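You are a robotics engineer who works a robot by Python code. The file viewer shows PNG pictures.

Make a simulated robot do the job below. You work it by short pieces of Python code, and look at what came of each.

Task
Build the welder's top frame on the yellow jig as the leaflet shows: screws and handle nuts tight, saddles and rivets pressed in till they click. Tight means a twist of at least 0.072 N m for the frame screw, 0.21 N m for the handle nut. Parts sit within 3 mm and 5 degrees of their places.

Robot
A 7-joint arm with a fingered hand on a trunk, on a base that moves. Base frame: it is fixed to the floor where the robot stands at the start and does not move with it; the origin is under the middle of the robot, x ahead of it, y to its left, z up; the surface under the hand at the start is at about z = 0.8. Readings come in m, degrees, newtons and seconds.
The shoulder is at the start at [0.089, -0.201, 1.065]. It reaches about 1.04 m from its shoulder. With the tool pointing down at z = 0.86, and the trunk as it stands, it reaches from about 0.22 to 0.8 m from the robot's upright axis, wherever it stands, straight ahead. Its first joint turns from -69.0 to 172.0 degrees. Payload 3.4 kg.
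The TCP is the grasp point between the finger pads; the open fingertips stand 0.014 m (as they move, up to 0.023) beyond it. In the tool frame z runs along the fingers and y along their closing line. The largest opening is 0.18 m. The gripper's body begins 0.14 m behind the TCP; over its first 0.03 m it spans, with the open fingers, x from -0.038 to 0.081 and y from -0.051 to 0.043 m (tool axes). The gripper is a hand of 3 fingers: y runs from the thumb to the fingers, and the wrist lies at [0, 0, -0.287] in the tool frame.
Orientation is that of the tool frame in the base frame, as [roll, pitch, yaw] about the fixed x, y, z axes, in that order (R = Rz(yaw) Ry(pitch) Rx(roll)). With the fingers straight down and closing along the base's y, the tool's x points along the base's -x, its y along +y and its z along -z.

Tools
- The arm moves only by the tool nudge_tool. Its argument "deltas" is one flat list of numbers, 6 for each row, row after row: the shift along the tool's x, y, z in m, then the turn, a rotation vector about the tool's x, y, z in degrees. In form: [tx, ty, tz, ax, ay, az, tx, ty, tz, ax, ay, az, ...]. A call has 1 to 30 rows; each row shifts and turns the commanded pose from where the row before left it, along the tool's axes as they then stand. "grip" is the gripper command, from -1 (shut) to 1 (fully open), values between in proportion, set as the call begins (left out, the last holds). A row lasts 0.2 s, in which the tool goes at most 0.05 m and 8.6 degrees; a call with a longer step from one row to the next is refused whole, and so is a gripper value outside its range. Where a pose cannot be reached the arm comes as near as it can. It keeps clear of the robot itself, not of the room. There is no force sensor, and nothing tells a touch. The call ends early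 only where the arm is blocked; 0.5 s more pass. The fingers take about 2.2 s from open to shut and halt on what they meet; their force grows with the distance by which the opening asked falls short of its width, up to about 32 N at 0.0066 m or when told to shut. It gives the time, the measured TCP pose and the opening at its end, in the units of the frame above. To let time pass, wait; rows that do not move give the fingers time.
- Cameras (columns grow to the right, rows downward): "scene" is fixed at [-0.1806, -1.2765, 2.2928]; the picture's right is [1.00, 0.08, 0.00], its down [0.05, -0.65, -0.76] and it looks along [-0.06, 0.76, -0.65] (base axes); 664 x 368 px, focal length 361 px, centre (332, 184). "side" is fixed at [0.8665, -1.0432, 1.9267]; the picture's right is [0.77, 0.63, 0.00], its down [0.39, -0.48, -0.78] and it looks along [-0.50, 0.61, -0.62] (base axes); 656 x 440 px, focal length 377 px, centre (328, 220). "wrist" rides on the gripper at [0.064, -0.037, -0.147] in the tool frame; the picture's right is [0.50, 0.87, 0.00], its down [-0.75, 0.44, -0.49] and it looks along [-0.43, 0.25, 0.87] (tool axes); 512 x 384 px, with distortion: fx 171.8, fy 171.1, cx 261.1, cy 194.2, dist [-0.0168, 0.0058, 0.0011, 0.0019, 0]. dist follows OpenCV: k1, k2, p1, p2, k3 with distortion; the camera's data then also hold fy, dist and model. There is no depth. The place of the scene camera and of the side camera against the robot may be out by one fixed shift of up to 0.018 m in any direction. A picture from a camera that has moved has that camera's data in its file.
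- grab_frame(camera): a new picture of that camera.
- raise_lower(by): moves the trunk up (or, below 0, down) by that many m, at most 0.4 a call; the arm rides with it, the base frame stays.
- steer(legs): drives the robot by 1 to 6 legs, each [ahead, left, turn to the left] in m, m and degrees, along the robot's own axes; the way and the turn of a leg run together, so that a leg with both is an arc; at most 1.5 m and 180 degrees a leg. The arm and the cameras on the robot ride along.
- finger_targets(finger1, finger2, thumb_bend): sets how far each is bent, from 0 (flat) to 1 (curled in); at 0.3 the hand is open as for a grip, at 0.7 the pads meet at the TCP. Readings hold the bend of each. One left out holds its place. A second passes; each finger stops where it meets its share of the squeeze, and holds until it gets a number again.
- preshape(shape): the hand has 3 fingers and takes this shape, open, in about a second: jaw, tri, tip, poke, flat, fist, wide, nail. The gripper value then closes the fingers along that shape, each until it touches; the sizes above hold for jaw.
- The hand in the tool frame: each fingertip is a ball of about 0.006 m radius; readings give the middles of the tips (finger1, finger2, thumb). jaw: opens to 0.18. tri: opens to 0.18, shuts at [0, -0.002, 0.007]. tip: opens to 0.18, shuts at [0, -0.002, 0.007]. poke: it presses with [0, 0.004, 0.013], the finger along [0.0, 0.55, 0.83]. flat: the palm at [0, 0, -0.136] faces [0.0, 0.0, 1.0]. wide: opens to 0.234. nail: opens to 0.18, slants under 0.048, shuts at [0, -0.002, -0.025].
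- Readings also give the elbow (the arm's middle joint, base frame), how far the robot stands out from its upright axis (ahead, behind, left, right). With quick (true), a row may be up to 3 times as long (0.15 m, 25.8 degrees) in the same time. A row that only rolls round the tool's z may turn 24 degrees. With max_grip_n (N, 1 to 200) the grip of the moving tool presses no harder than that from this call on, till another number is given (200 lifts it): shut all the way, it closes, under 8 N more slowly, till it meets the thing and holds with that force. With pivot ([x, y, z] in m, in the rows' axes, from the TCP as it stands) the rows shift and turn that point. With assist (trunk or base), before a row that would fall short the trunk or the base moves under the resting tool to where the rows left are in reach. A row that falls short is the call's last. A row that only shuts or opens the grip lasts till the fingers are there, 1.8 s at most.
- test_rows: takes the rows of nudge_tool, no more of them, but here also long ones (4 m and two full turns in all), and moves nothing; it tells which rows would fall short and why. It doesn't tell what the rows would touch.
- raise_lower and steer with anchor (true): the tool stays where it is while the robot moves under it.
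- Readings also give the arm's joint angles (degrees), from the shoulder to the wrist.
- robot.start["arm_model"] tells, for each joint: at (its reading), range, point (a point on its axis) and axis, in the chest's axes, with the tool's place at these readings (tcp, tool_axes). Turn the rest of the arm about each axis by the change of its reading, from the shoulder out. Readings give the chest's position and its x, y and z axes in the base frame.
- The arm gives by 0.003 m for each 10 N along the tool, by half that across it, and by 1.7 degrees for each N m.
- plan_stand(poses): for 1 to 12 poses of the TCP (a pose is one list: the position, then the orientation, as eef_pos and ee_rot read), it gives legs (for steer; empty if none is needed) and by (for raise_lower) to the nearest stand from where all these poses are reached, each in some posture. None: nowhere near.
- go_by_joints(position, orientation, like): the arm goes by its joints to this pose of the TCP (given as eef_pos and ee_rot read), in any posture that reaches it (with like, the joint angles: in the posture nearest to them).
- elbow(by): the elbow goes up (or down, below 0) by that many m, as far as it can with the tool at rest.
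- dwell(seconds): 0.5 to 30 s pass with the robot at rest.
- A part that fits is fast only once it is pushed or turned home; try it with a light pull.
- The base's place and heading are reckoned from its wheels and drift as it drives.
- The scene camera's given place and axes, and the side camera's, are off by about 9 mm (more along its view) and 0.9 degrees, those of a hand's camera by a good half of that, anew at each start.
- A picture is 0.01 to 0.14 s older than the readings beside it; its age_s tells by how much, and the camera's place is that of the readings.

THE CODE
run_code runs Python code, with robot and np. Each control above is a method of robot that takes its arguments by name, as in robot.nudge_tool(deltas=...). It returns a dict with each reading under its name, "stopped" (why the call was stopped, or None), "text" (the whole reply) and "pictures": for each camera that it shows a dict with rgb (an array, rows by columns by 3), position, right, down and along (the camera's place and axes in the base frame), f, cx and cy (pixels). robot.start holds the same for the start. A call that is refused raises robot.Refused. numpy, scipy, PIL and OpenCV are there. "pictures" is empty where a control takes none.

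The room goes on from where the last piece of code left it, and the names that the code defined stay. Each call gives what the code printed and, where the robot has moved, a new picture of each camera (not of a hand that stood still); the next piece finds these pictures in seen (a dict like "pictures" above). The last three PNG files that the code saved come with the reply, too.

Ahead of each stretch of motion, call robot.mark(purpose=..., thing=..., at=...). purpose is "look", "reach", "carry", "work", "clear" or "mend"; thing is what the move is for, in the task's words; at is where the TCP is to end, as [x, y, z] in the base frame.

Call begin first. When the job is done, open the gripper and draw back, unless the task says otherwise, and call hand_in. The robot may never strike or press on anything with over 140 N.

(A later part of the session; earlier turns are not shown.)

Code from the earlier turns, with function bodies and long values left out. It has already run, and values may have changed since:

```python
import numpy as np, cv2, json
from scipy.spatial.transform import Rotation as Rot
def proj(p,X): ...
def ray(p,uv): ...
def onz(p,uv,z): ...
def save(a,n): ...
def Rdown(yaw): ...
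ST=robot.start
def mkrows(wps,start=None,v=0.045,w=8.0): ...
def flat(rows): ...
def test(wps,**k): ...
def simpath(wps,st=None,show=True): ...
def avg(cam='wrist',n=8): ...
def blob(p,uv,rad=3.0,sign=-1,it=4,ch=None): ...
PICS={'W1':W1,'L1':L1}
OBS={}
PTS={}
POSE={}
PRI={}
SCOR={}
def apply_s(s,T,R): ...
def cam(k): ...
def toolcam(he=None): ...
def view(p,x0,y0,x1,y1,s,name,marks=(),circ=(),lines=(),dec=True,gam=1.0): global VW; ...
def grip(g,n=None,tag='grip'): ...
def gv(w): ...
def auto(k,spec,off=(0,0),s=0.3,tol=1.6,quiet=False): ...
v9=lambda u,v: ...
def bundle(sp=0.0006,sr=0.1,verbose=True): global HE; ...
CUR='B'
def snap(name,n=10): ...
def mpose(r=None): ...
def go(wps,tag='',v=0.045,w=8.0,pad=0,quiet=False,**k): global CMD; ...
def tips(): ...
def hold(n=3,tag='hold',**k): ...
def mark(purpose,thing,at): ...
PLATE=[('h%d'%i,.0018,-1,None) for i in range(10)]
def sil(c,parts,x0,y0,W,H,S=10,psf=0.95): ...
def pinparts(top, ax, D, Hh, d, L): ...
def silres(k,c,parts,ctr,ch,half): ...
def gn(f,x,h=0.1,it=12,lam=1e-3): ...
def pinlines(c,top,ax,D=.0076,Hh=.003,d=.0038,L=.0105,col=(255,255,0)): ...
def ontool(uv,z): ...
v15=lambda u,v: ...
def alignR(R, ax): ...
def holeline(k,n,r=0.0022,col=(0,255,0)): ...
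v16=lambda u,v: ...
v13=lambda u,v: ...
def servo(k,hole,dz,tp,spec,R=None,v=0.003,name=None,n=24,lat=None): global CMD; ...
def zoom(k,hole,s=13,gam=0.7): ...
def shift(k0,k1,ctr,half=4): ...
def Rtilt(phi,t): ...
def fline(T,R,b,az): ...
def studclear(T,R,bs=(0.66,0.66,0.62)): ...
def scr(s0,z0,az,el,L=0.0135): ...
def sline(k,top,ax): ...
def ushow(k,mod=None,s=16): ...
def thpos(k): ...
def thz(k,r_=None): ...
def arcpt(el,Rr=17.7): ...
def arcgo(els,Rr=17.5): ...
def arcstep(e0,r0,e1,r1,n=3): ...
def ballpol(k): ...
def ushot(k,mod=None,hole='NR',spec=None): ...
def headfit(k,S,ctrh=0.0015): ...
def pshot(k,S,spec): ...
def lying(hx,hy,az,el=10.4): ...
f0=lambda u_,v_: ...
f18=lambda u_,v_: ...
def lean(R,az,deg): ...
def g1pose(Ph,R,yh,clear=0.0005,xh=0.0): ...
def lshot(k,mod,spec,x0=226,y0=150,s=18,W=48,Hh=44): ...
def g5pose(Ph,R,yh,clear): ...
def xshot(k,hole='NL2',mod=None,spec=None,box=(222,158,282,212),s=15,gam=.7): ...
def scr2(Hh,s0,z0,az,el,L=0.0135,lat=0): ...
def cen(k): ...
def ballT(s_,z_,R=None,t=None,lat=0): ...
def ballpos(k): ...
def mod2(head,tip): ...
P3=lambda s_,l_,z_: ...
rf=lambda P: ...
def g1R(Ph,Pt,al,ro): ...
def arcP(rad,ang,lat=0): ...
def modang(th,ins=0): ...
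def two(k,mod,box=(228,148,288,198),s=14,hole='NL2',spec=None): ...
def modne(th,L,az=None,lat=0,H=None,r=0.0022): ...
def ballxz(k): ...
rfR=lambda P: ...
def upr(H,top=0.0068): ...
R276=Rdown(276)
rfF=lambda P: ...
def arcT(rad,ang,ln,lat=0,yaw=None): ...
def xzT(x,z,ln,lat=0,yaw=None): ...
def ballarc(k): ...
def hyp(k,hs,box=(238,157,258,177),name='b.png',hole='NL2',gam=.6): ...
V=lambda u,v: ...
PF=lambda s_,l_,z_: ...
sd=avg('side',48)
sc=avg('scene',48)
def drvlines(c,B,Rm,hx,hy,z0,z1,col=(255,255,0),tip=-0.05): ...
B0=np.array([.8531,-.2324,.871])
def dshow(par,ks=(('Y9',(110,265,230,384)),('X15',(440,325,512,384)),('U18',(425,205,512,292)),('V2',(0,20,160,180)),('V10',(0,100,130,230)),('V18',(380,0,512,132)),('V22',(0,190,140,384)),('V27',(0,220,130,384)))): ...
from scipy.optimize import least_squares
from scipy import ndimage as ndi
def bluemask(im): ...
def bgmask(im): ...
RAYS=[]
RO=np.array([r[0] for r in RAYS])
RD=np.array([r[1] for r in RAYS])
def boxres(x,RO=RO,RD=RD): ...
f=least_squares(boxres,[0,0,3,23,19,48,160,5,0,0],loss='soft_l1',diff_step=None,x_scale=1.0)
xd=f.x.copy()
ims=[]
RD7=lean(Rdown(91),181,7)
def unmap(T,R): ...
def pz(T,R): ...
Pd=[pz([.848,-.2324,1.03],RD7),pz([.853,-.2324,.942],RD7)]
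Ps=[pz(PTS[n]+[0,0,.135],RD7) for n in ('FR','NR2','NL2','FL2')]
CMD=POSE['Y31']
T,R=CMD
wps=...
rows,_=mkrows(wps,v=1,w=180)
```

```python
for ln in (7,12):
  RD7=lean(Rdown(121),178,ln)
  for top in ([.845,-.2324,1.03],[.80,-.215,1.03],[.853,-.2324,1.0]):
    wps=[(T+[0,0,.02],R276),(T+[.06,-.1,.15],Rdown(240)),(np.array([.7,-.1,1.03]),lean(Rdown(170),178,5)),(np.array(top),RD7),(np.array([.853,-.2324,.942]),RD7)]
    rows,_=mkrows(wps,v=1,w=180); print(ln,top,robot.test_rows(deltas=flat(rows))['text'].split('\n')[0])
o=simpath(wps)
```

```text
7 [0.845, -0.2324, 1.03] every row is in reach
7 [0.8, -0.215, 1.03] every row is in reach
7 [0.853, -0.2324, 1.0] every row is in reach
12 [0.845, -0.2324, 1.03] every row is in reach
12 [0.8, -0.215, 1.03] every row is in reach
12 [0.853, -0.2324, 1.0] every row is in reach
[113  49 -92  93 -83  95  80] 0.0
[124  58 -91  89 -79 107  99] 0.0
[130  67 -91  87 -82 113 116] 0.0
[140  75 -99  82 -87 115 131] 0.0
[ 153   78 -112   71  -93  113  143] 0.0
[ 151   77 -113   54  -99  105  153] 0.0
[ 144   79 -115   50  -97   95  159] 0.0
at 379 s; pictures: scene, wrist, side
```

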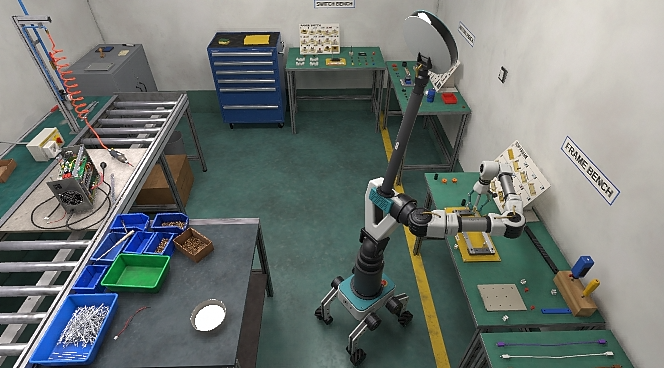

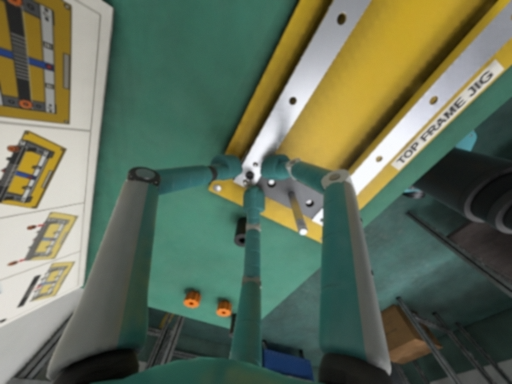

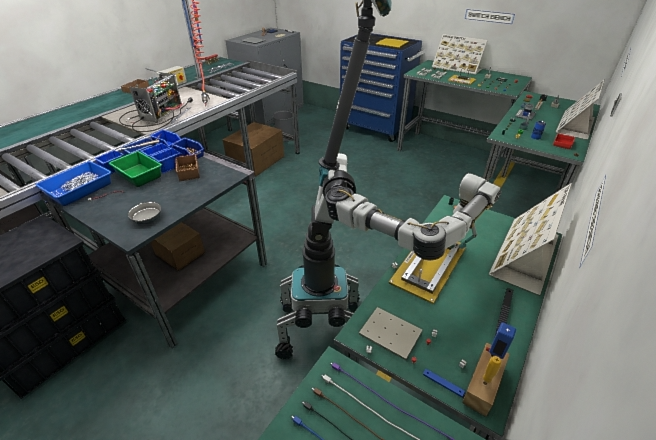

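```python
RD7=lean(Rdown(121),162,7)
CMD=POSE['Y31']; T,R=CMD
Ta=np.array([.806,-.222,1.050])
wps=[(T+[0,0,.02],R276,0.012),(T+[.012,-.015,.075],Rdown(274),0.03),(np.array([.66,.03,1.0]),lean(Rdown(200),162,3),0.045,8.4),(Ta,RD7,0.04,8.4)]
test(wps)
mark('reach','cordless driver',[.853,-.2324,.942])
go(wps,'Z0',grip=gv(0.060),max_grip_n=30)
snap('Z0',32); c=cam('Z0'); print(tips())
Rm=Rot.from_euler('z',1,degrees=True).as_matrix()
view(PICS['Z0'],0,0,512,384,3,'b.png',marks=[(proj(c,PTS[n]),(255,0,0)) for n in ['h%d'%i for i in range(10)]+['H0']],lines=drvlines(c,B0,Rm,.021,.021,.047,.16))
```

```text
23 rows: every row is in reach
fingertips at the last pose, as now bent (base frame): [[0.804, -0.216, 1.042], [0.817, -0.238, 1.044], [0.787, -0.241, 1.041]]
t 384.4 pos [ 803.6 -222.3 1048.8] w 0.0612 q [ 148   73 -101   48 -108  115  159] err [-2.4 -0.3 -1.2] [ 0.05 -0.15 -0.06]
[[31.6, 18.0, 7.4], [-32.3, 19.8, 6.9], [-0.3, -36.3, 6.7]]
at 384 s; pictures: scene, wrist, side, b.png
```

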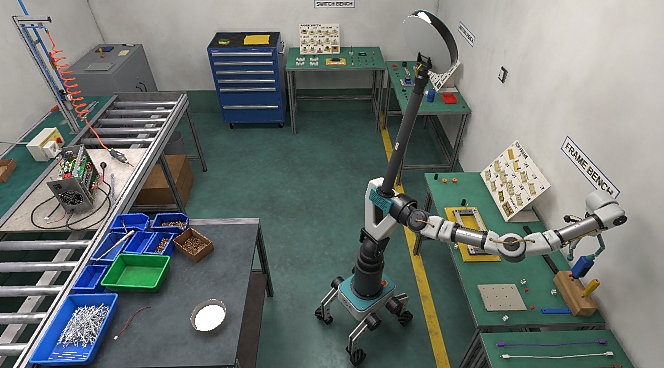

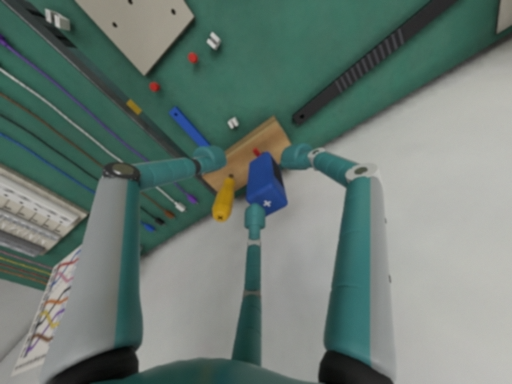

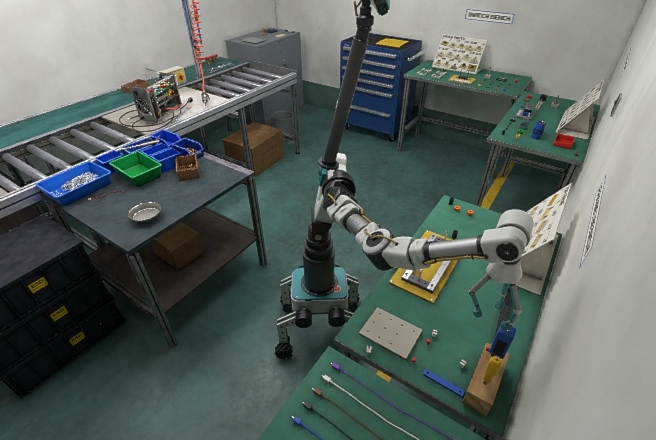

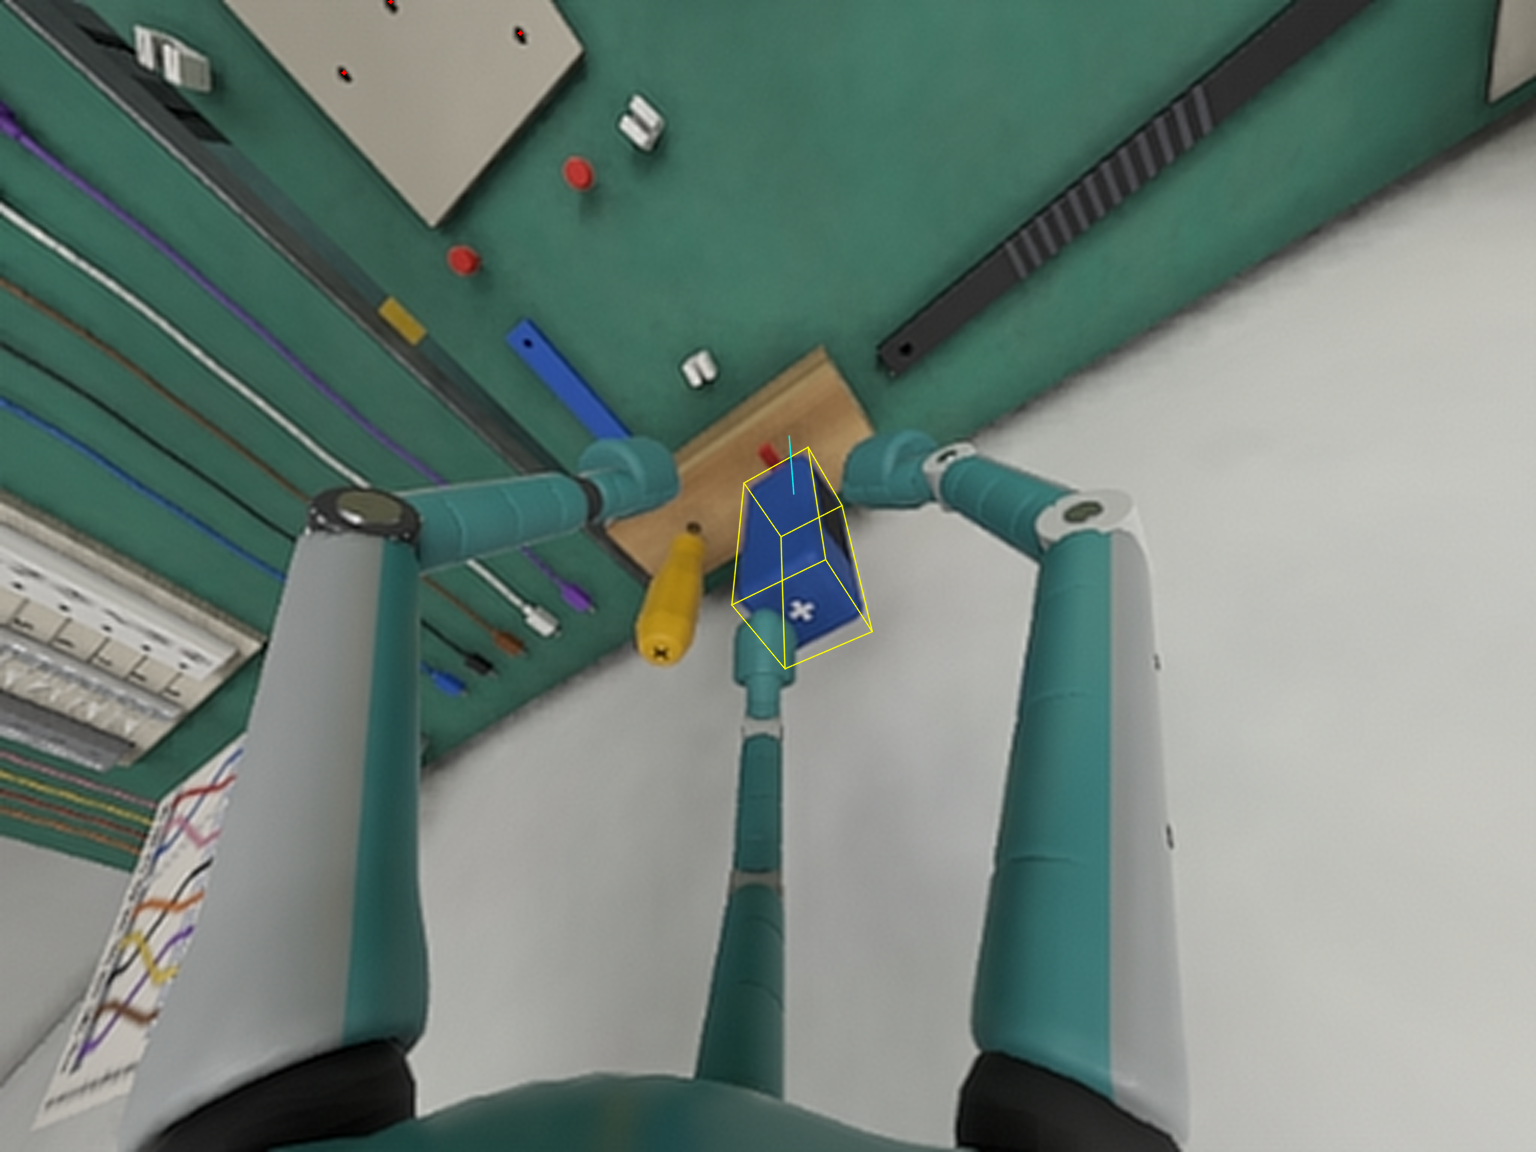

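```python
auto('Z0',[PLATE[i] for i in range(10)]); bundle(verbose=['Z0']); c=cam('Z0')
im=PICS['Z0']['rgb']; m=bluemask(im); lab,n=ndi.label(m); m=lab==lab[185,262]
bg=ndi.binary_dilation(ndi.binary_erosion(bgmask(im)|((im[...,1]>im[...,2]*1.15)&(im[...,1]>im[...,0]*1.3)),iterations=1),iterations=3)
cs,_=cv2.findContours(m.astype(np.uint8),cv2.RETR_EXTERNAL,cv2.CHAIN_APPROX_NONE); e=[p for cc in cs for p in cc[:,0] if bg[p[1],p[0]] and not(268<p[0]<286 and 152<p[1]<192) and not (p[1]>200 and p[0]<267)]
RO2=np.vstack([RO]+[c['position']]*len(e)); RD2=np.vstack([RD]+[ray(c,p.astype(float)) for p in e])
def br2(x):
    r=boxres(x,RO2,RD2); r[-3]*=0.01; r[:-3]+=0.5; return r
f=least_squares(br2,[0,0,1,20,21,47,158,5,0,0],loss='soft_l1'); print(np.round(f.x,1).tolist(),np.round(np.percentile(np.abs(f.fun),[50,80,95]),2)); xd=f.x.copy()
Rm=Rot.from_euler('xyz',xd[:3],degrees=True).as_matrix()
u=blob(PICS['Z0'],(267,203),6,1); print('plus',np.round(onz(c,u,.871+xd[6]*1e-3)*1e3,1))
view(PICS['Z0'],205,130,305,230,10,'a.png',lines=drvlines(c,B0+np.r_[xd[8:10],0]*1e-3,Rm,*(xd[3:7]*1e-3)),gam=.8,marks=[(p,(255,0,0)) for p in e[::2]])
print('yellow',np.round(onz(c,(660/3,653/3),1.0)*1e3,1),np.round(onz(c,(694/3,528/3),.871)*1e3,1))
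print('wall',np.round(onz(c,(1500/3,128/3),.8015)*1e3,1),np.round(onz(c,(1000/3,410/3),.8015)*1e3,1),np.round(onz(c,(500/3,730/3),.8015)*1e3,1))
```

```text
h0 [0.1 0.7] ; h6 [-0.1  0.7] ; 
HE [ 0.88  9.37 -4.92] [ 0.251 -0.257  0.035] cost 638.5 2368 ('B', [-0.2, 6.6, 0.2], [0.02, -0.05, 0.12])
Z0 n 2 rms 0.05 d [-0.3  0.3  0. ] [ 0.03  0.03 -0.04] sd [0.4 0.5 0.6] [] lines []
[-0.1, -1.0, 3.0, 16.6, 20.4, 47.9, 160.0, -1.7, 0.2, 0.5] [0.12 0.25 0.42]
plus [ 848.5 -230.7 1031. ]
yellow [ 861.2 -316.8 1000. ] [ 863.2 -315.7  871. ]
wall [902.9 212.8 801.5] [922.3 -85.1 801.5] [1002.8 -700.8  801.5]
at 384 s; pictures: a.png
```

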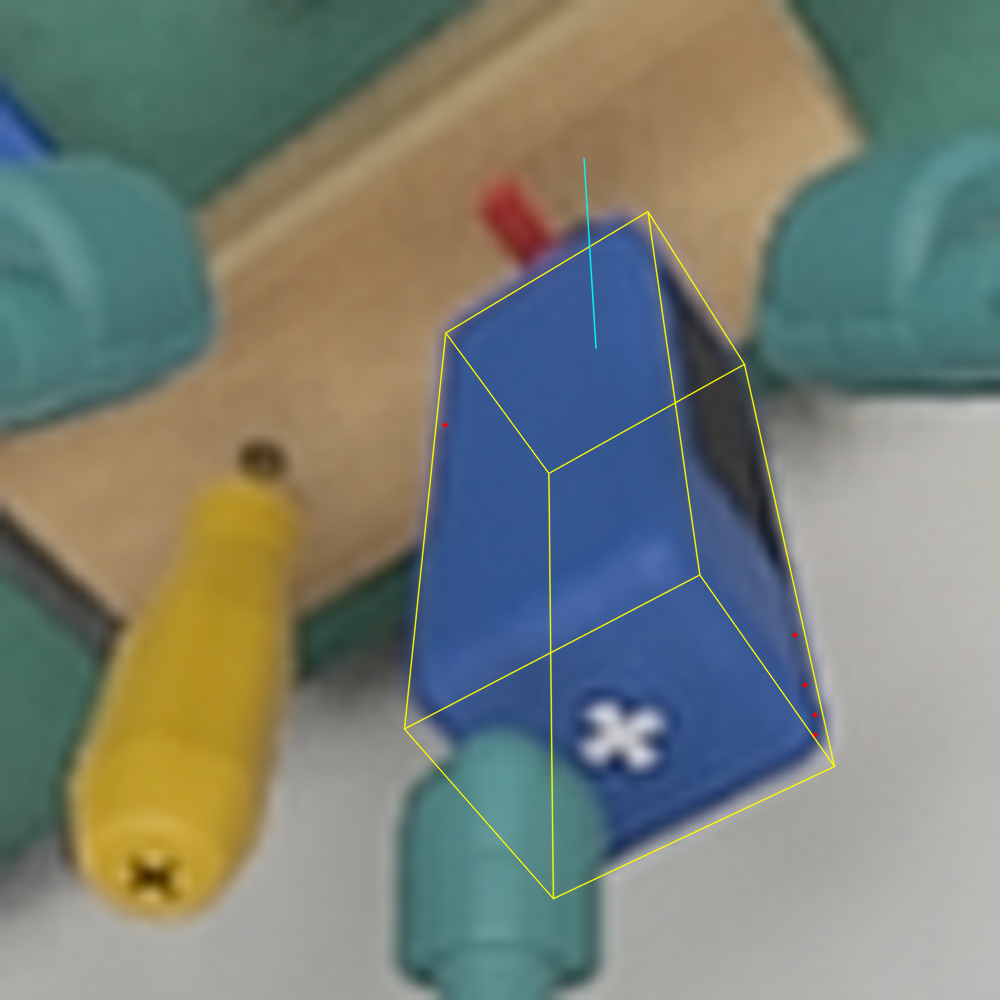

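```python
for (k,n) in list(OBS):
    if k[0]=='Y' and int(k[1:])>=21 and n in('Fm','Fl','Fr'):
        v=OBS.pop((k,n))
        if int(k[1:])>=23: OBS[(k,n+'2')]=v
for n in ('Fm','Fl'): PTS[n+'2']=PTS[n].copy(); PRI[n+'2']=(PTS[n].copy(),np.array([.002,.002,.0002]))
bundle(verbose=['Y31','Z0']); print([np.round((PTS[n+'2']-PTS[n])*1e3,1) for n in ('Fm','Fl')])
CMD=POSE['Z0']
Gc=np.array([.853,-.2342,.936]); Tg=Gc-RD7@np.array([0,0,.007])
wps=[(np.r_[Tg[0]-.006,Tg[1]+.001,1.043],RD7,0.02),(np.r_[Tg[:2],1.02],RD7,0.015),(Tg+[0,0,0.03],RD7,0.025)]
test(wps+[(Tg,RD7)])
go(wps,'Z1',grip=gv(0.069))
snap('Z1',32); c=cam('Z1'); print(tips())
Rm=Rot.from_euler('z',1,degrees=True).as_matrix()
view(PICS['Z1'],0,0,512,384,3,'b.png',marks=[(proj(c,PTS[n]),(255,0,0)) for n in ['h%d'%i for i in range(10)]+['H0']],lines=drvlines(c,B0,Rm,.021,.021,.047,.152))
```

```text
HE [ 0.94  9.3  -4.94] [ 0.253 -0.259  0.033] cost 486.8 2360 ('B', [-0.1, 6.5, 0.2], [0.04, -0.07, 0.12])
Y31 n 2 rms 0.08 d [-0.3  0.3 -0.2] [-0.    0.02 -0.02] sd [0.2 0.2 0.2] [] lines [[0.0, 0.0], [-0.1, -0.0], [0.1, -0.1]]
Z0 n 2 rms 0.05 d [-0.2  0.3  0. ] [ 0.03  0.02 -0.03] sd [0.4 0.5 0.6] [] lines []
[array([ 1.1, -1.1, -0.1]), array([ 1.6, -1. , -0.2])]
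8 rows: every row is in reach
fingertips at the last pose, as now bent (base frame): [[0.852, -0.205, 0.934], [0.885, -0.259, 0.94], [0.822, -0.26, 0.933]]
t 386.4 pos [ 854.3 -233.5  973.1] w 0.0687 q [ 136   72 -100   39 -104  104  154] err [2.1 0.4 0.2] [-0.26 -0.01 -0.09]
[[35.9, 20.1, 6.9], [-34.9, 20.6, 6.9], [0.4, -40.6, 6.9]]
at 386 s; pictures: scene, wrist, side, b.png
```

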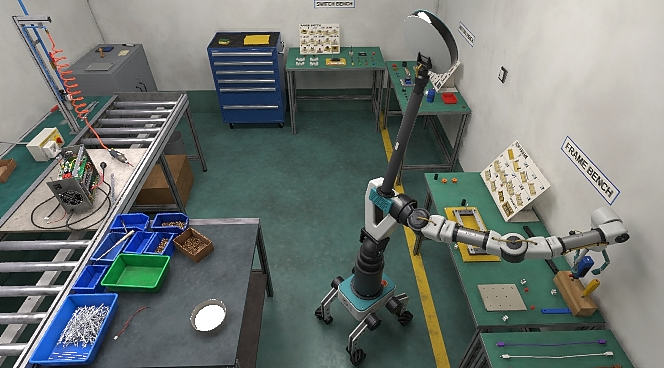

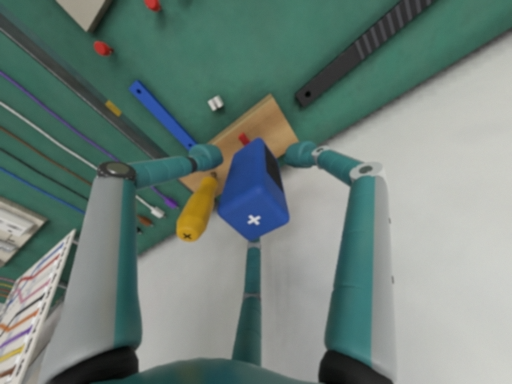

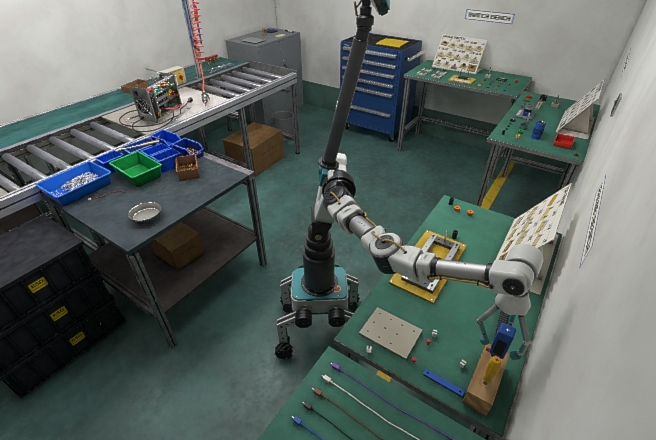

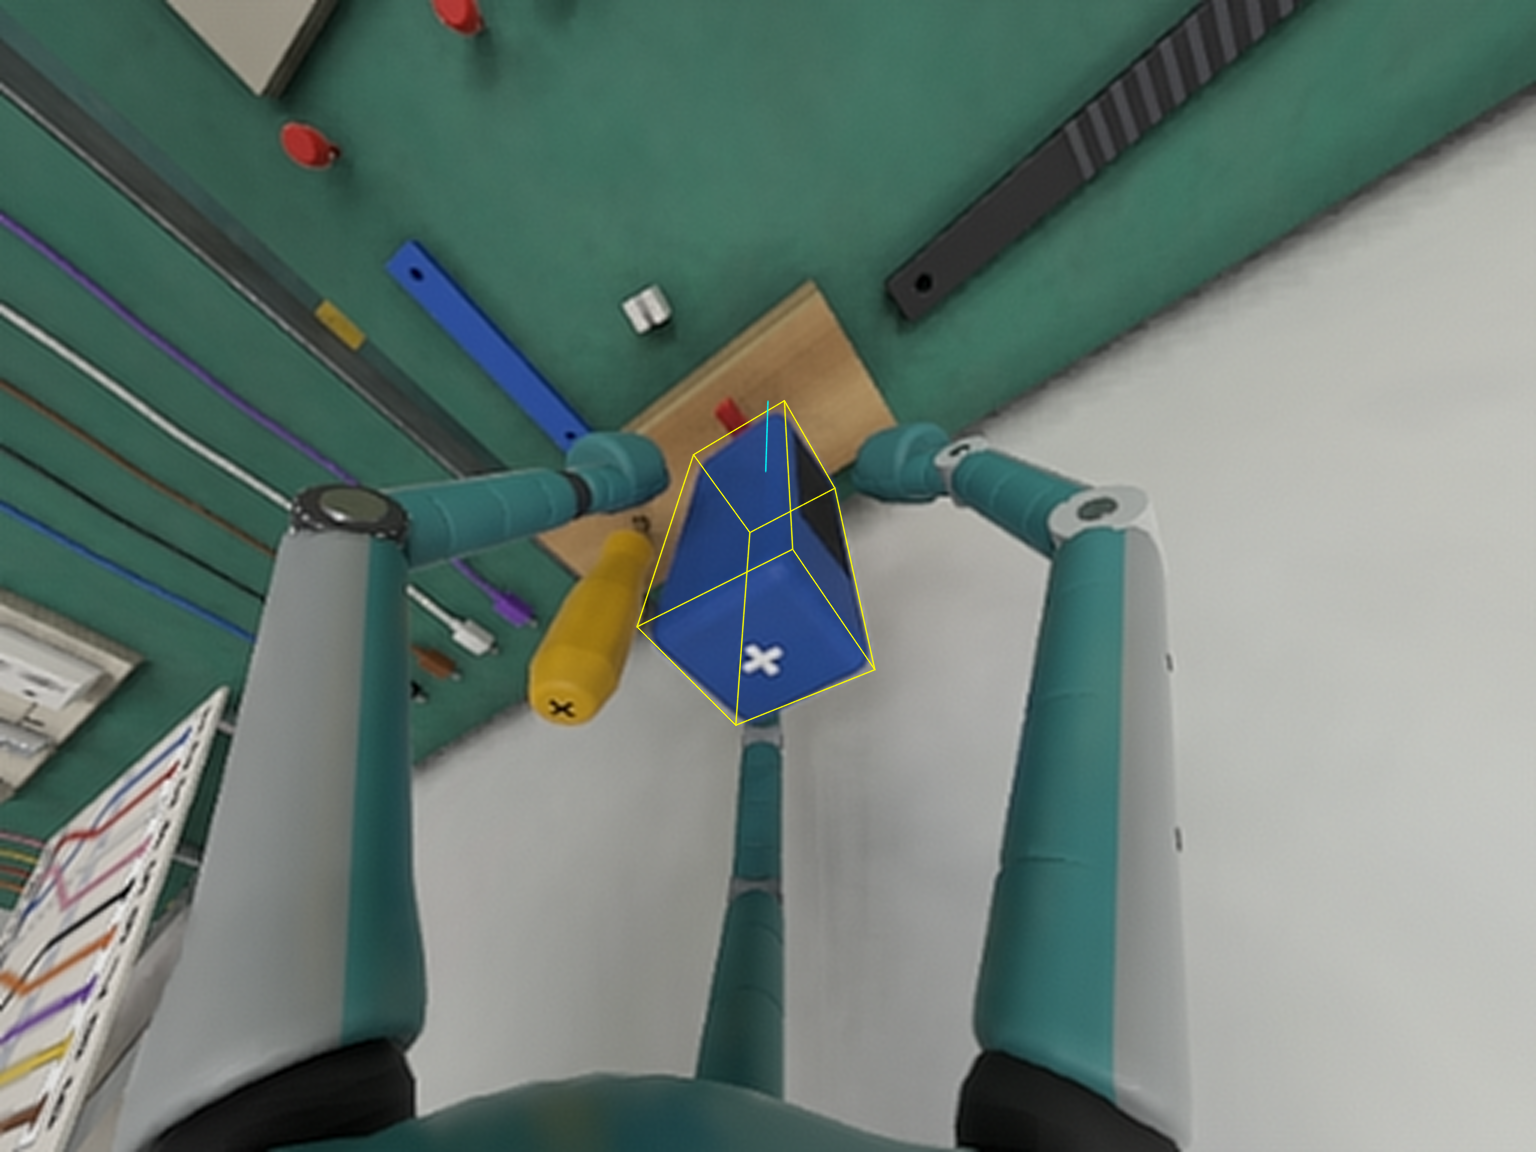

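```python
CMD=mpose()
Gc=np.array([.8533,-.2338,.936]); Tg=Gc-RD7@np.array([0,0,.007])
go([(Tg,RD7,0.012)],'Z2',pad=1)
snap('Z2',16)
grip(-1,32); hold(2)
snap('Z3',32); c=cam('Z3')
a=view(PICS['Z2'],170,100,340,300,4,None,lines=drvlines(cam('Z2'),B0,Rm,.0195,.0195,.047,.152))
b=view(PICS['Z3'],170,100,340,300,4,None,lines=drvlines(c,B0,Rm,.0195,.0195,.047,.152))
save(np.hstack([a,b]),'a.png')
```

```text
t 387.5 pos [ 851.  -234.3  943.2] w 0.0687 q [ 133   75 -100   43 -103  102  156] err [-1.5 -0.7  0.3] [ 0.41  0.04 -0.16]
t 389.9 stop None pos [0.8499, -0.2402, 0.9398] rot [175.1, 4.7, 120.5] w 0.0435 q [133.0, 75.5, -99.4, 43.3, -102.4, 102.1, 156.1] base [-0.0471, -0.0225, 42.2]
  tips [[0.0213, 0.0125, 0.006], [-0.0277, 0.0172, 0.0072], [0.0001, -0.0207, 0.0056]] err [-2.6 -6.7 -3.1]
t 390.6 w 0.0436 tips [[22.5, 13.8, 5.8], [-27.7, 17.2, 7.2], [0.1, -20.7, 5.6]] err [-2.3  0.4 -2.7]
at 391 s; pictures: scene, wrist, side, a.png
```

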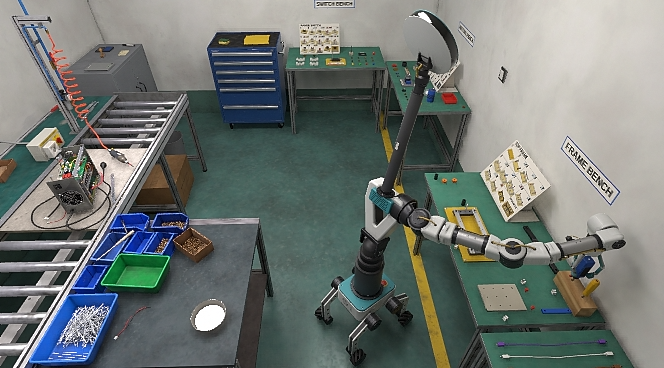

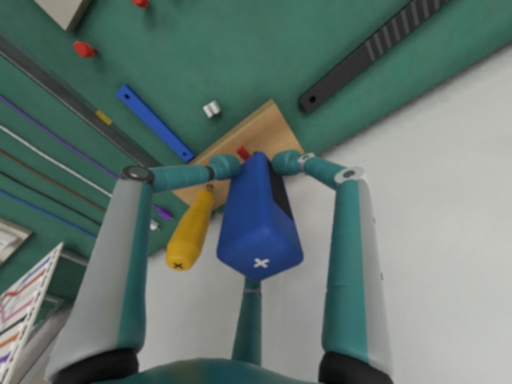

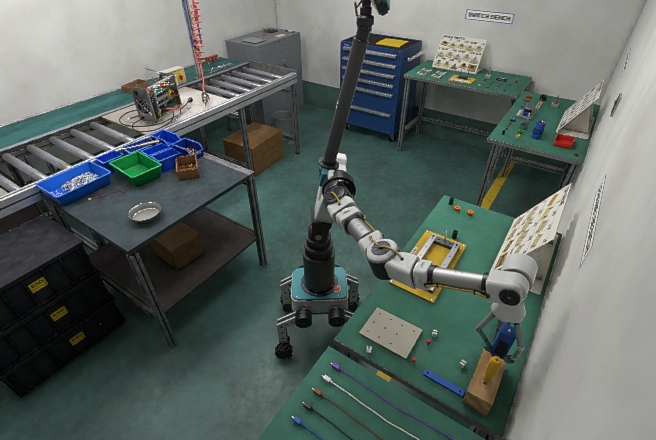

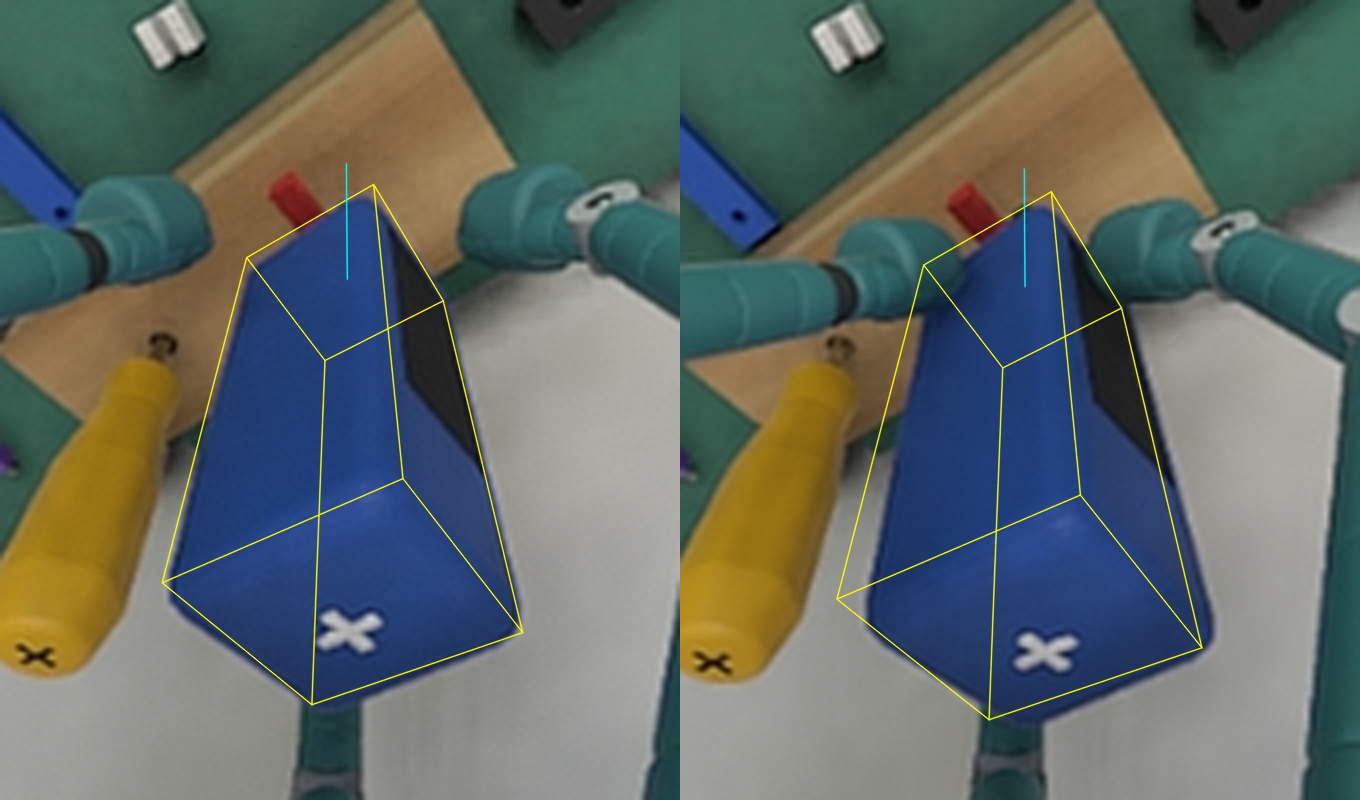

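```python
T,R=mpose(); print(np.round(T*1e3,1))
T1=np.array([.8478,CMD[0][1]-0.0003,.9435])
mark('carry','cordless driver',T1+[0,0,0.08])
go([(T1,RD7,0.003),(T1+[0,0,0.02],RD7,0.007),(T1+[0,0,0.075],RD7,0.014)],'Z4')
snap('Z4',32); c=cam('Z4'); print(tips())
a=view(PICS['Z4'],200,100,320,300,5,None,marks=[(proj(c,B0),(255,0,0))])
b=view(PICS['Z4'],235,125,275,170,22,None,gam=.8)[:1000]
sd=avg('side',32); sc=avg('scene',32)
save(np.hstack([a[:990],b[:990]]),'a.png')
save(np.hstack([cv2.resize(sd['rgb'][280:400,460:550],None,fx=8,fy=8,interpolation=cv2.INTER_CUBIC),cv2.resize(sc['rgb'][200:320,540:640],None,fx=8,fy=8,interpolation=cv2.INTER_CUBIC)]),'b.png')
```

```text
[ 850.2 -233.2  940.2]
t 393.6 pos [ 847.7 -235.4 1019.2] w 0.044 q [ 144   69 -105   35 -105  108  152] err [-0.1 -1.6  0.7] [0.31 0.21 0.02]
[[21.9, 13.8, 5.4], [-29.6, 17.5, 6.8], [0.1, -20.2, 5.2]]
at 394 s; pictures: scene, wrist, side, a.png, b.png
```

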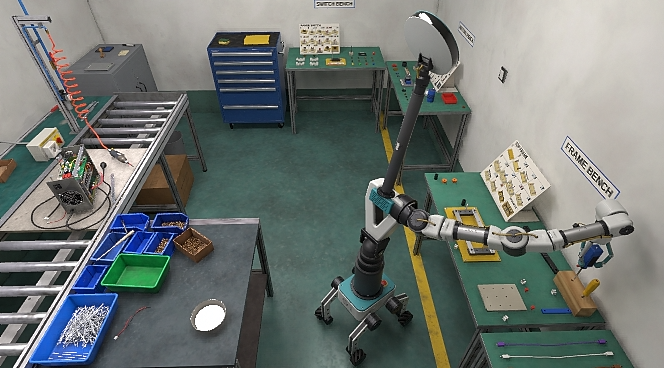

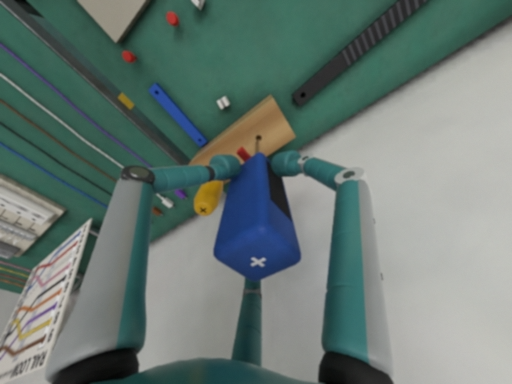

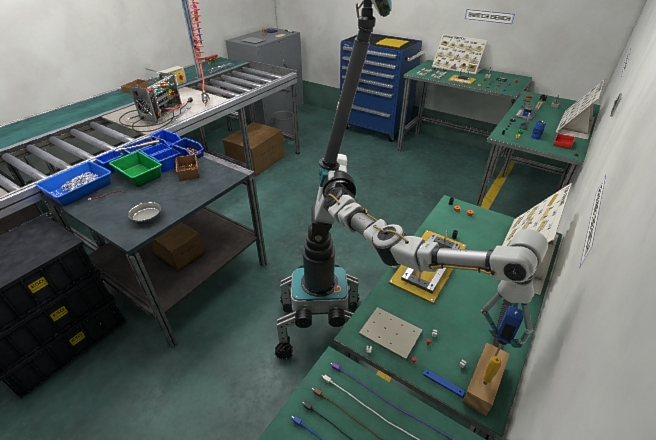

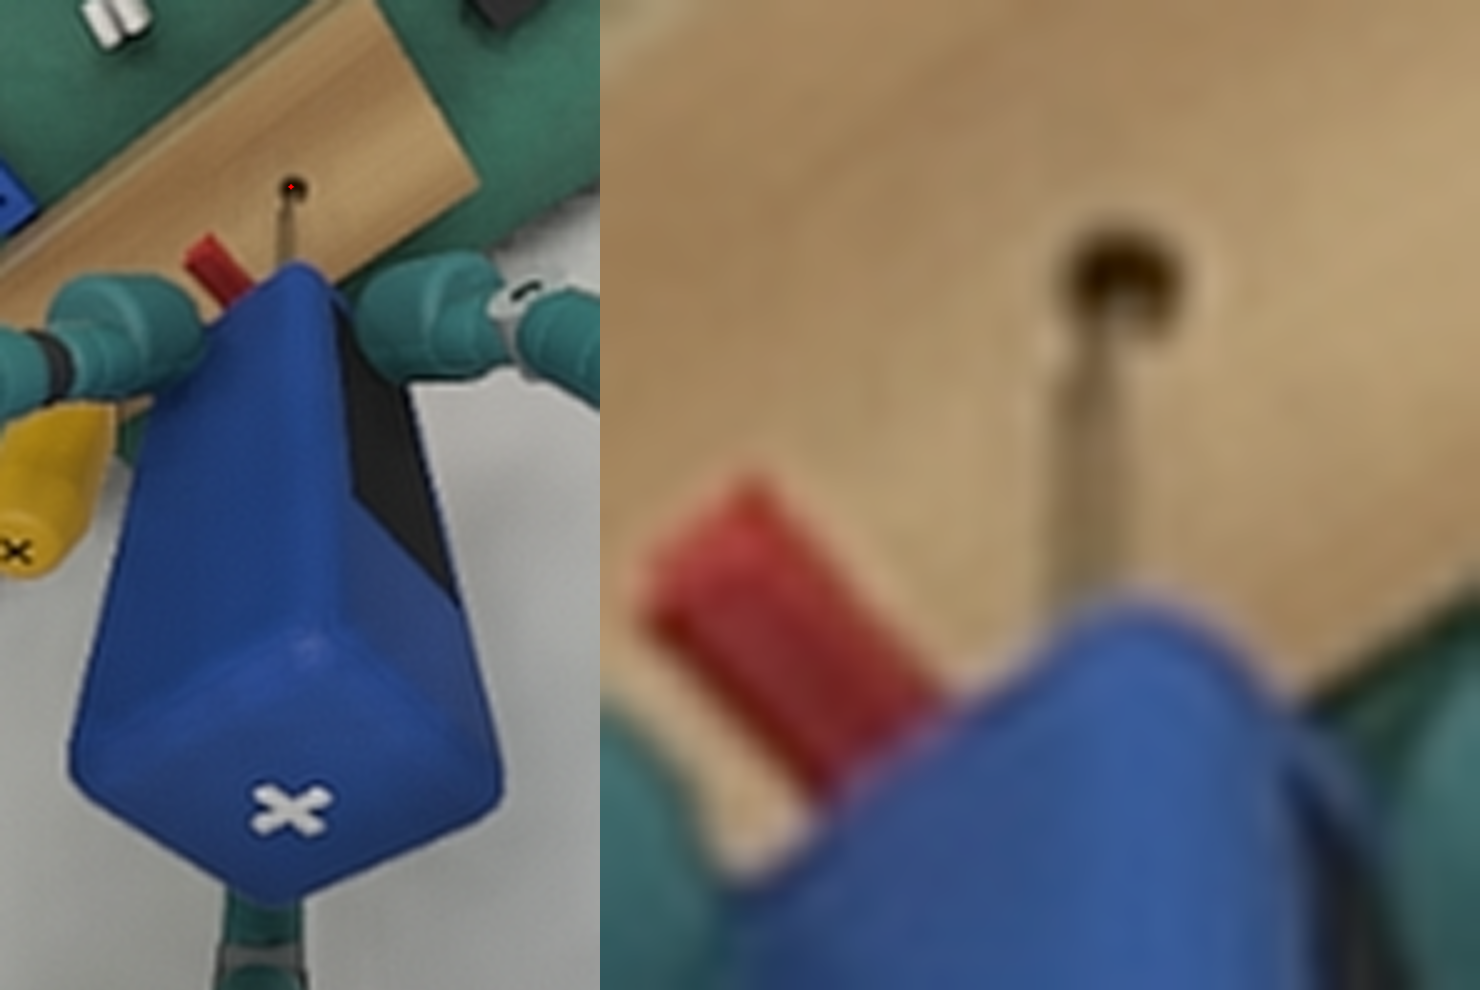

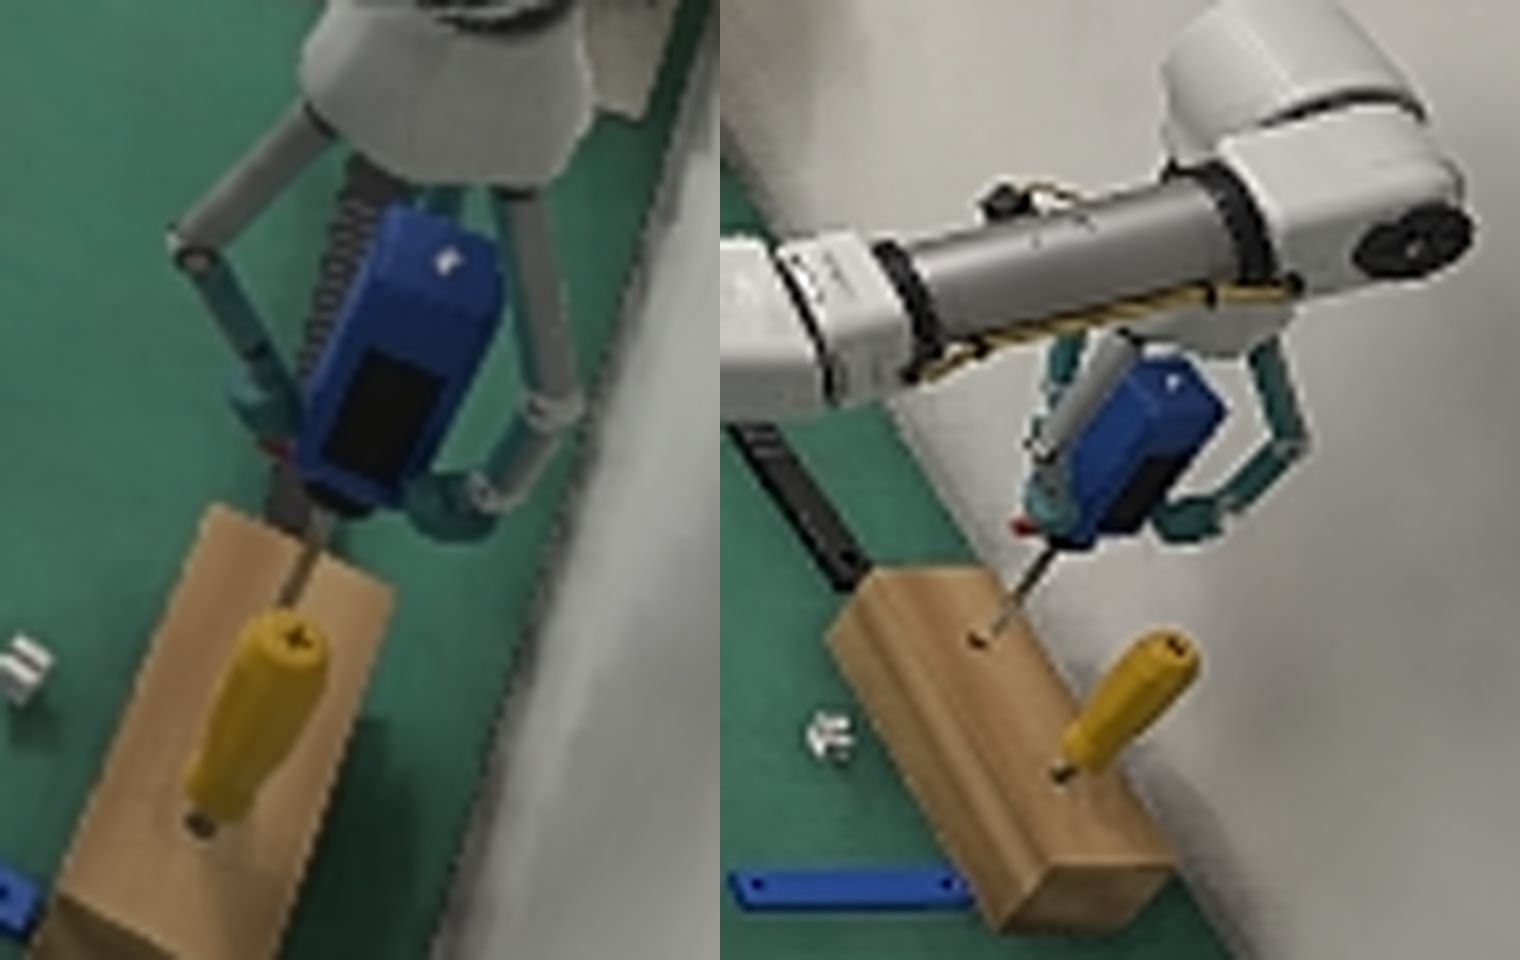

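```python
from scipy.ndimage import map_coordinates
def rbox_pts(hx,hy,H,rr):
    d=np.array([[np.cos(a)*np.cos(b),np.sin(a)*np.cos(b),np.sin(b)] for a in np.radians(np.arange(0,360,10)) for b in np.radians(np.arange(-90,91,10))])
    return d*rr+np.sign(d+1e-9)*np.array([hx-rr,hy-rr,H/2-rr])+[0,0,-H/2]
def dedges(p,c,top,Rm,dims,w=4):
    im=(p['f32'] if 'f32' in p else p['rgb'].astype(np.float32)); uv=proj(c,top+rbox_pts(*dims)@Rm.T).astype(np.float32)
    h=cv2.convexHull(uv)[:,0]; h=np.vstack([h,h[:1]]); s=np.r_[0,np.cumsum(np.linalg.norm(np.diff(h,axis=0),axis=1))]; ss=np.arange(0,s[-1],2.5)
    P=np.c_[np.interp(ss,s,h[:,0]),np.interp(ss,s,h[:,1])]; t=np.roll(P,-1,0)-np.roll(P,1,0); n=np.c_[t[:,1],-t[:,0]]; n/=np.linalg.norm(n,axis=1,keepdims=True); n*=np.sign(((P-P.mean(0))*n).sum(1))[:,None]
    out=[]; o=np.arange(-w-2,w+2.01,.25)
    for a,b in zip(P,n):
        q=a+o[:,None]*b; col=np.stack([map_coordinates(im[...,i],[q[:,1],q[:,0]],order=1) for i in range(3)],1); ci,co=col[:3].mean(0),col[-3:].mean(0)
        inside=(ci[2]>ci[0]*1.5 and ci[2]>ci[1]*1.3) or ci.max()<60
        outside=co[0]>110 and co[2]>70
        if not(inside and outside): continue
        L=col@[.4,.5,.1]; g=np.gradient(ndi.gaussian_filter1d(L,2)); i=np.argmax(g[4:-4])+4
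        ww=np.clip(g[max(i-6,0):i+7],0,None)**2; out.append(a+b*(o[max(i-6,0):i+7]*ww).sum()/ww.sum())
    return np.array(out)
def sdfres(c,E,top,Rm,dims):
    hx,hy,H,rr=dims; D=np.array([ray(c,e) for e in E]) if not isinstance(E,tuple) else E[0]; o=c['position']
    t0=((top-Rm[:,2]*H/2-o)*D).sum(1); t=t0[:,None]+np.linspace(-.08,.08,640)[None]
    P=(o+D[:,None]*t[...,None]-top)@Rm; P[...,2]+=H/2
    q=np.abs(P)-(np.array([hx,hy,H/2])-rr); d=np.linalg.norm(np.maximum(q,0),axis=-1)+np.minimum(q.max(-1),0)-rr
    i=d.argmin(1); return d.min(1)/t[np.arange(len(t)),i]*171
def plusuv(p,uv):
    im=p['f32']; x0,y0=int(uv[0])-13,int(uv[1])-10; w=np.clip(im[y0:y0+21,x0:x0+27,0]-100,0,None); yy,xx=np.mgrid[y0:y0+21,x0:x0+27]; return np.array([(w*xx).sum(),(w*yy).sum()])/w.sum()
x=np.array([853.3,-232.4,1024,0,0,1,19.5,19.5,105,6.]); KS={'Z0':(267,203),'Z1':(254,220),'Z2':(257,257)}
for it in range(3):
    Rm=Rot.from_euler('xyz',x[3:6],degrees=True).as_matrix(); E={k:dedges(PICS[k],cam(k),x[:3]*1e-3,Rm,x[6:]*1e-3,w=4 if it==0 else 2) for k in list(KS)+['Y9','U18','V2','X15']}
    E={k:(np.array([ray(cam(k),e) for e in v if 2<e[0]<509 and 2<e[1]<381]),) for k,v in E.items() if len(v)}; E={k:v for k,v in E.items() if len(v[0])}
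    def fr(x):
        Rm=Rot.from_euler('xyz',x[3:6],degrees=True).as_matrix()
        return np.concatenate([sdfres(cam(k),E[k],x[:3]*1e-3,Rm,x[6:]*1e-3) for k in E]+[(proj(cam(k),x[:3]*1e-3)-plusuv(PICS[k],KS[k]))*2 for k in KS]+[(x[:2]-Rm[:2,2]*(x[2]-871)-B0[:2]*1e3)*2])
    f=least_squares(fr,x,loss='soft_l1',f_scale=.5,diff_step=None); x=f.x; print(np.round(x,1).tolist(),{k:len(E[k][0]) for k in E},np.round(np.percentile(np.abs(f.fun),[50,90]),2))
DIM=x[6:]*1e-3; DREST=x[:6].copy()
```

```text
[852.7, -232.2, 1027.0, 0.0, -0.2, 5.5, 20.8, 20.5, 108.3, 6.3] {'Z0': 35, 'Z1': 61, 'Z2': 74, 'Y9': 22, 'U18': 46, 'V2': 4, 'X15': 8} [0.22 0.72]
[852.4, -232.1, 1027.1, 0.0, -0.3, 5.8, 20.7, 20.4, 108.4, 5.9] {'Z0': 38, 'Z1': 65, 'Z2': 89, 'Y9': 23, 'U18': 48, 'V2': 9, 'X15': 9} [0.2 0.7]
[852.5, -232.1, 1027.1, 0.0, -0.2, 5.8, 20.7, 20.4, 108.3, 5.9] {'Z0': 38, 'Z1': 67, 'Z2': 90, 'Y9': 23, 'U18': 48, 'V2': 8, 'X15': 8} [0.2 0.7]
at 394 s; pictures: none, as the robot has not moved
```

```python
def drvfit(k,x0=None,verbose=True,tipuv=None,Lt=0.224):
    p=PICS[k]; c=toolcam(); x=np.array(DH if x0 is None else x0,float)
    for it in range(3):
        Rm=Rot.from_euler('xyz',x[3:6],degrees=True).as_matrix(); Ee=dedges(p,c,x[:3]*1e-3,Rm,DIM,w=5 if it==0 else 2); E=(np.array([ray(c,e) for e in Ee]),)
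        pu=plusuv(p,proj(c,x[:3]*1e-3))
        def fr(x):
            Rm=Rot.from_euler('xyz',x[3:6],degrees=True).as_matrix(); r=[sdfres(c,E,x[:3]*1e-3,Rm,DIM),(proj(c,x[:3]*1e-3)-pu)*2]
            if tipuv is not None: r.append((proj(c,x[:3]*1e-3-Rm[:,2]*Lt)-tipuv)*np.array([5,1.5]))
            return np.concatenate(r)
        f=least_squares(fr,x,loss='soft_l1',f_scale=.5); x=f.x
    Rm=Rot.from_euler('xyz',x[3:6],degrees=True).as_matrix()
    if verbose: print(k,np.round(x,1).tolist(),len(Ee),np.round(np.percentile(np.abs(f.fun),[50,90]),2),'axis',np.round(-Rm[:,2],4),'tip',np.round(x[:3]-Rm[:,2]*Lt*1e3,1),np.round(proj(c,x[:3]*1e-3-Rm[:,2]*Lt),2))
    return x
T3,R3=cam('Z3'),None
T,R=mpose(PICS['Z3']['rd']); Rw=Rot.from_euler('xyz',[0,0,15],degrees=True).as_matrix()
x0=np.r_[R.T@(np.array([.856,-.2321,1.027])-T)*1e3,Rot.from_matrix(R.T@Rw).as_euler('xyz',degrees=True)]
DH=drvfit('Z4',x0)
Rm=Rot.from_euler('xyz',DH[3:6],degrees=True).as_matrix(); T,R=mpose()
print('world axis',np.round(R@Rm[:,2],4),'yaw',np.degrees(np.arctan2(*(R@Rm)[1::-1,0])),'tip',np.round((T+R@(DH[:3]*1e-3-Rm[:,2]*.224))*1e3,1))
L=drvlines(toolcam(),DH[:3]*1e-3,Rm,DIM[0],DIM[1],-DIM[2],0,tip=-.224)
a=view(PICS['Z4'],200,120,320,300,5,None,lines=L); b=view(PICS['Z4'],245,130,270,160,30,None,lines=L,gam=.8)
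save(np.hstack([a,b]),'a.png')
```

```text
Z4 [-7.6, 11.4, -84.0, -177.9, -5.3, 111.8] 98 [0.08 0.22] axis [ 0.0688 -0.0717  0.995 ] tip [  7.8  -4.7 138.9] [256.58 140.82]
world axis [-0.0154  0.0103  0.9998] yaw 9.125912814532997 tip [ 855.3 -235.7  880.3]
at 394 s; pictures: a.png
```

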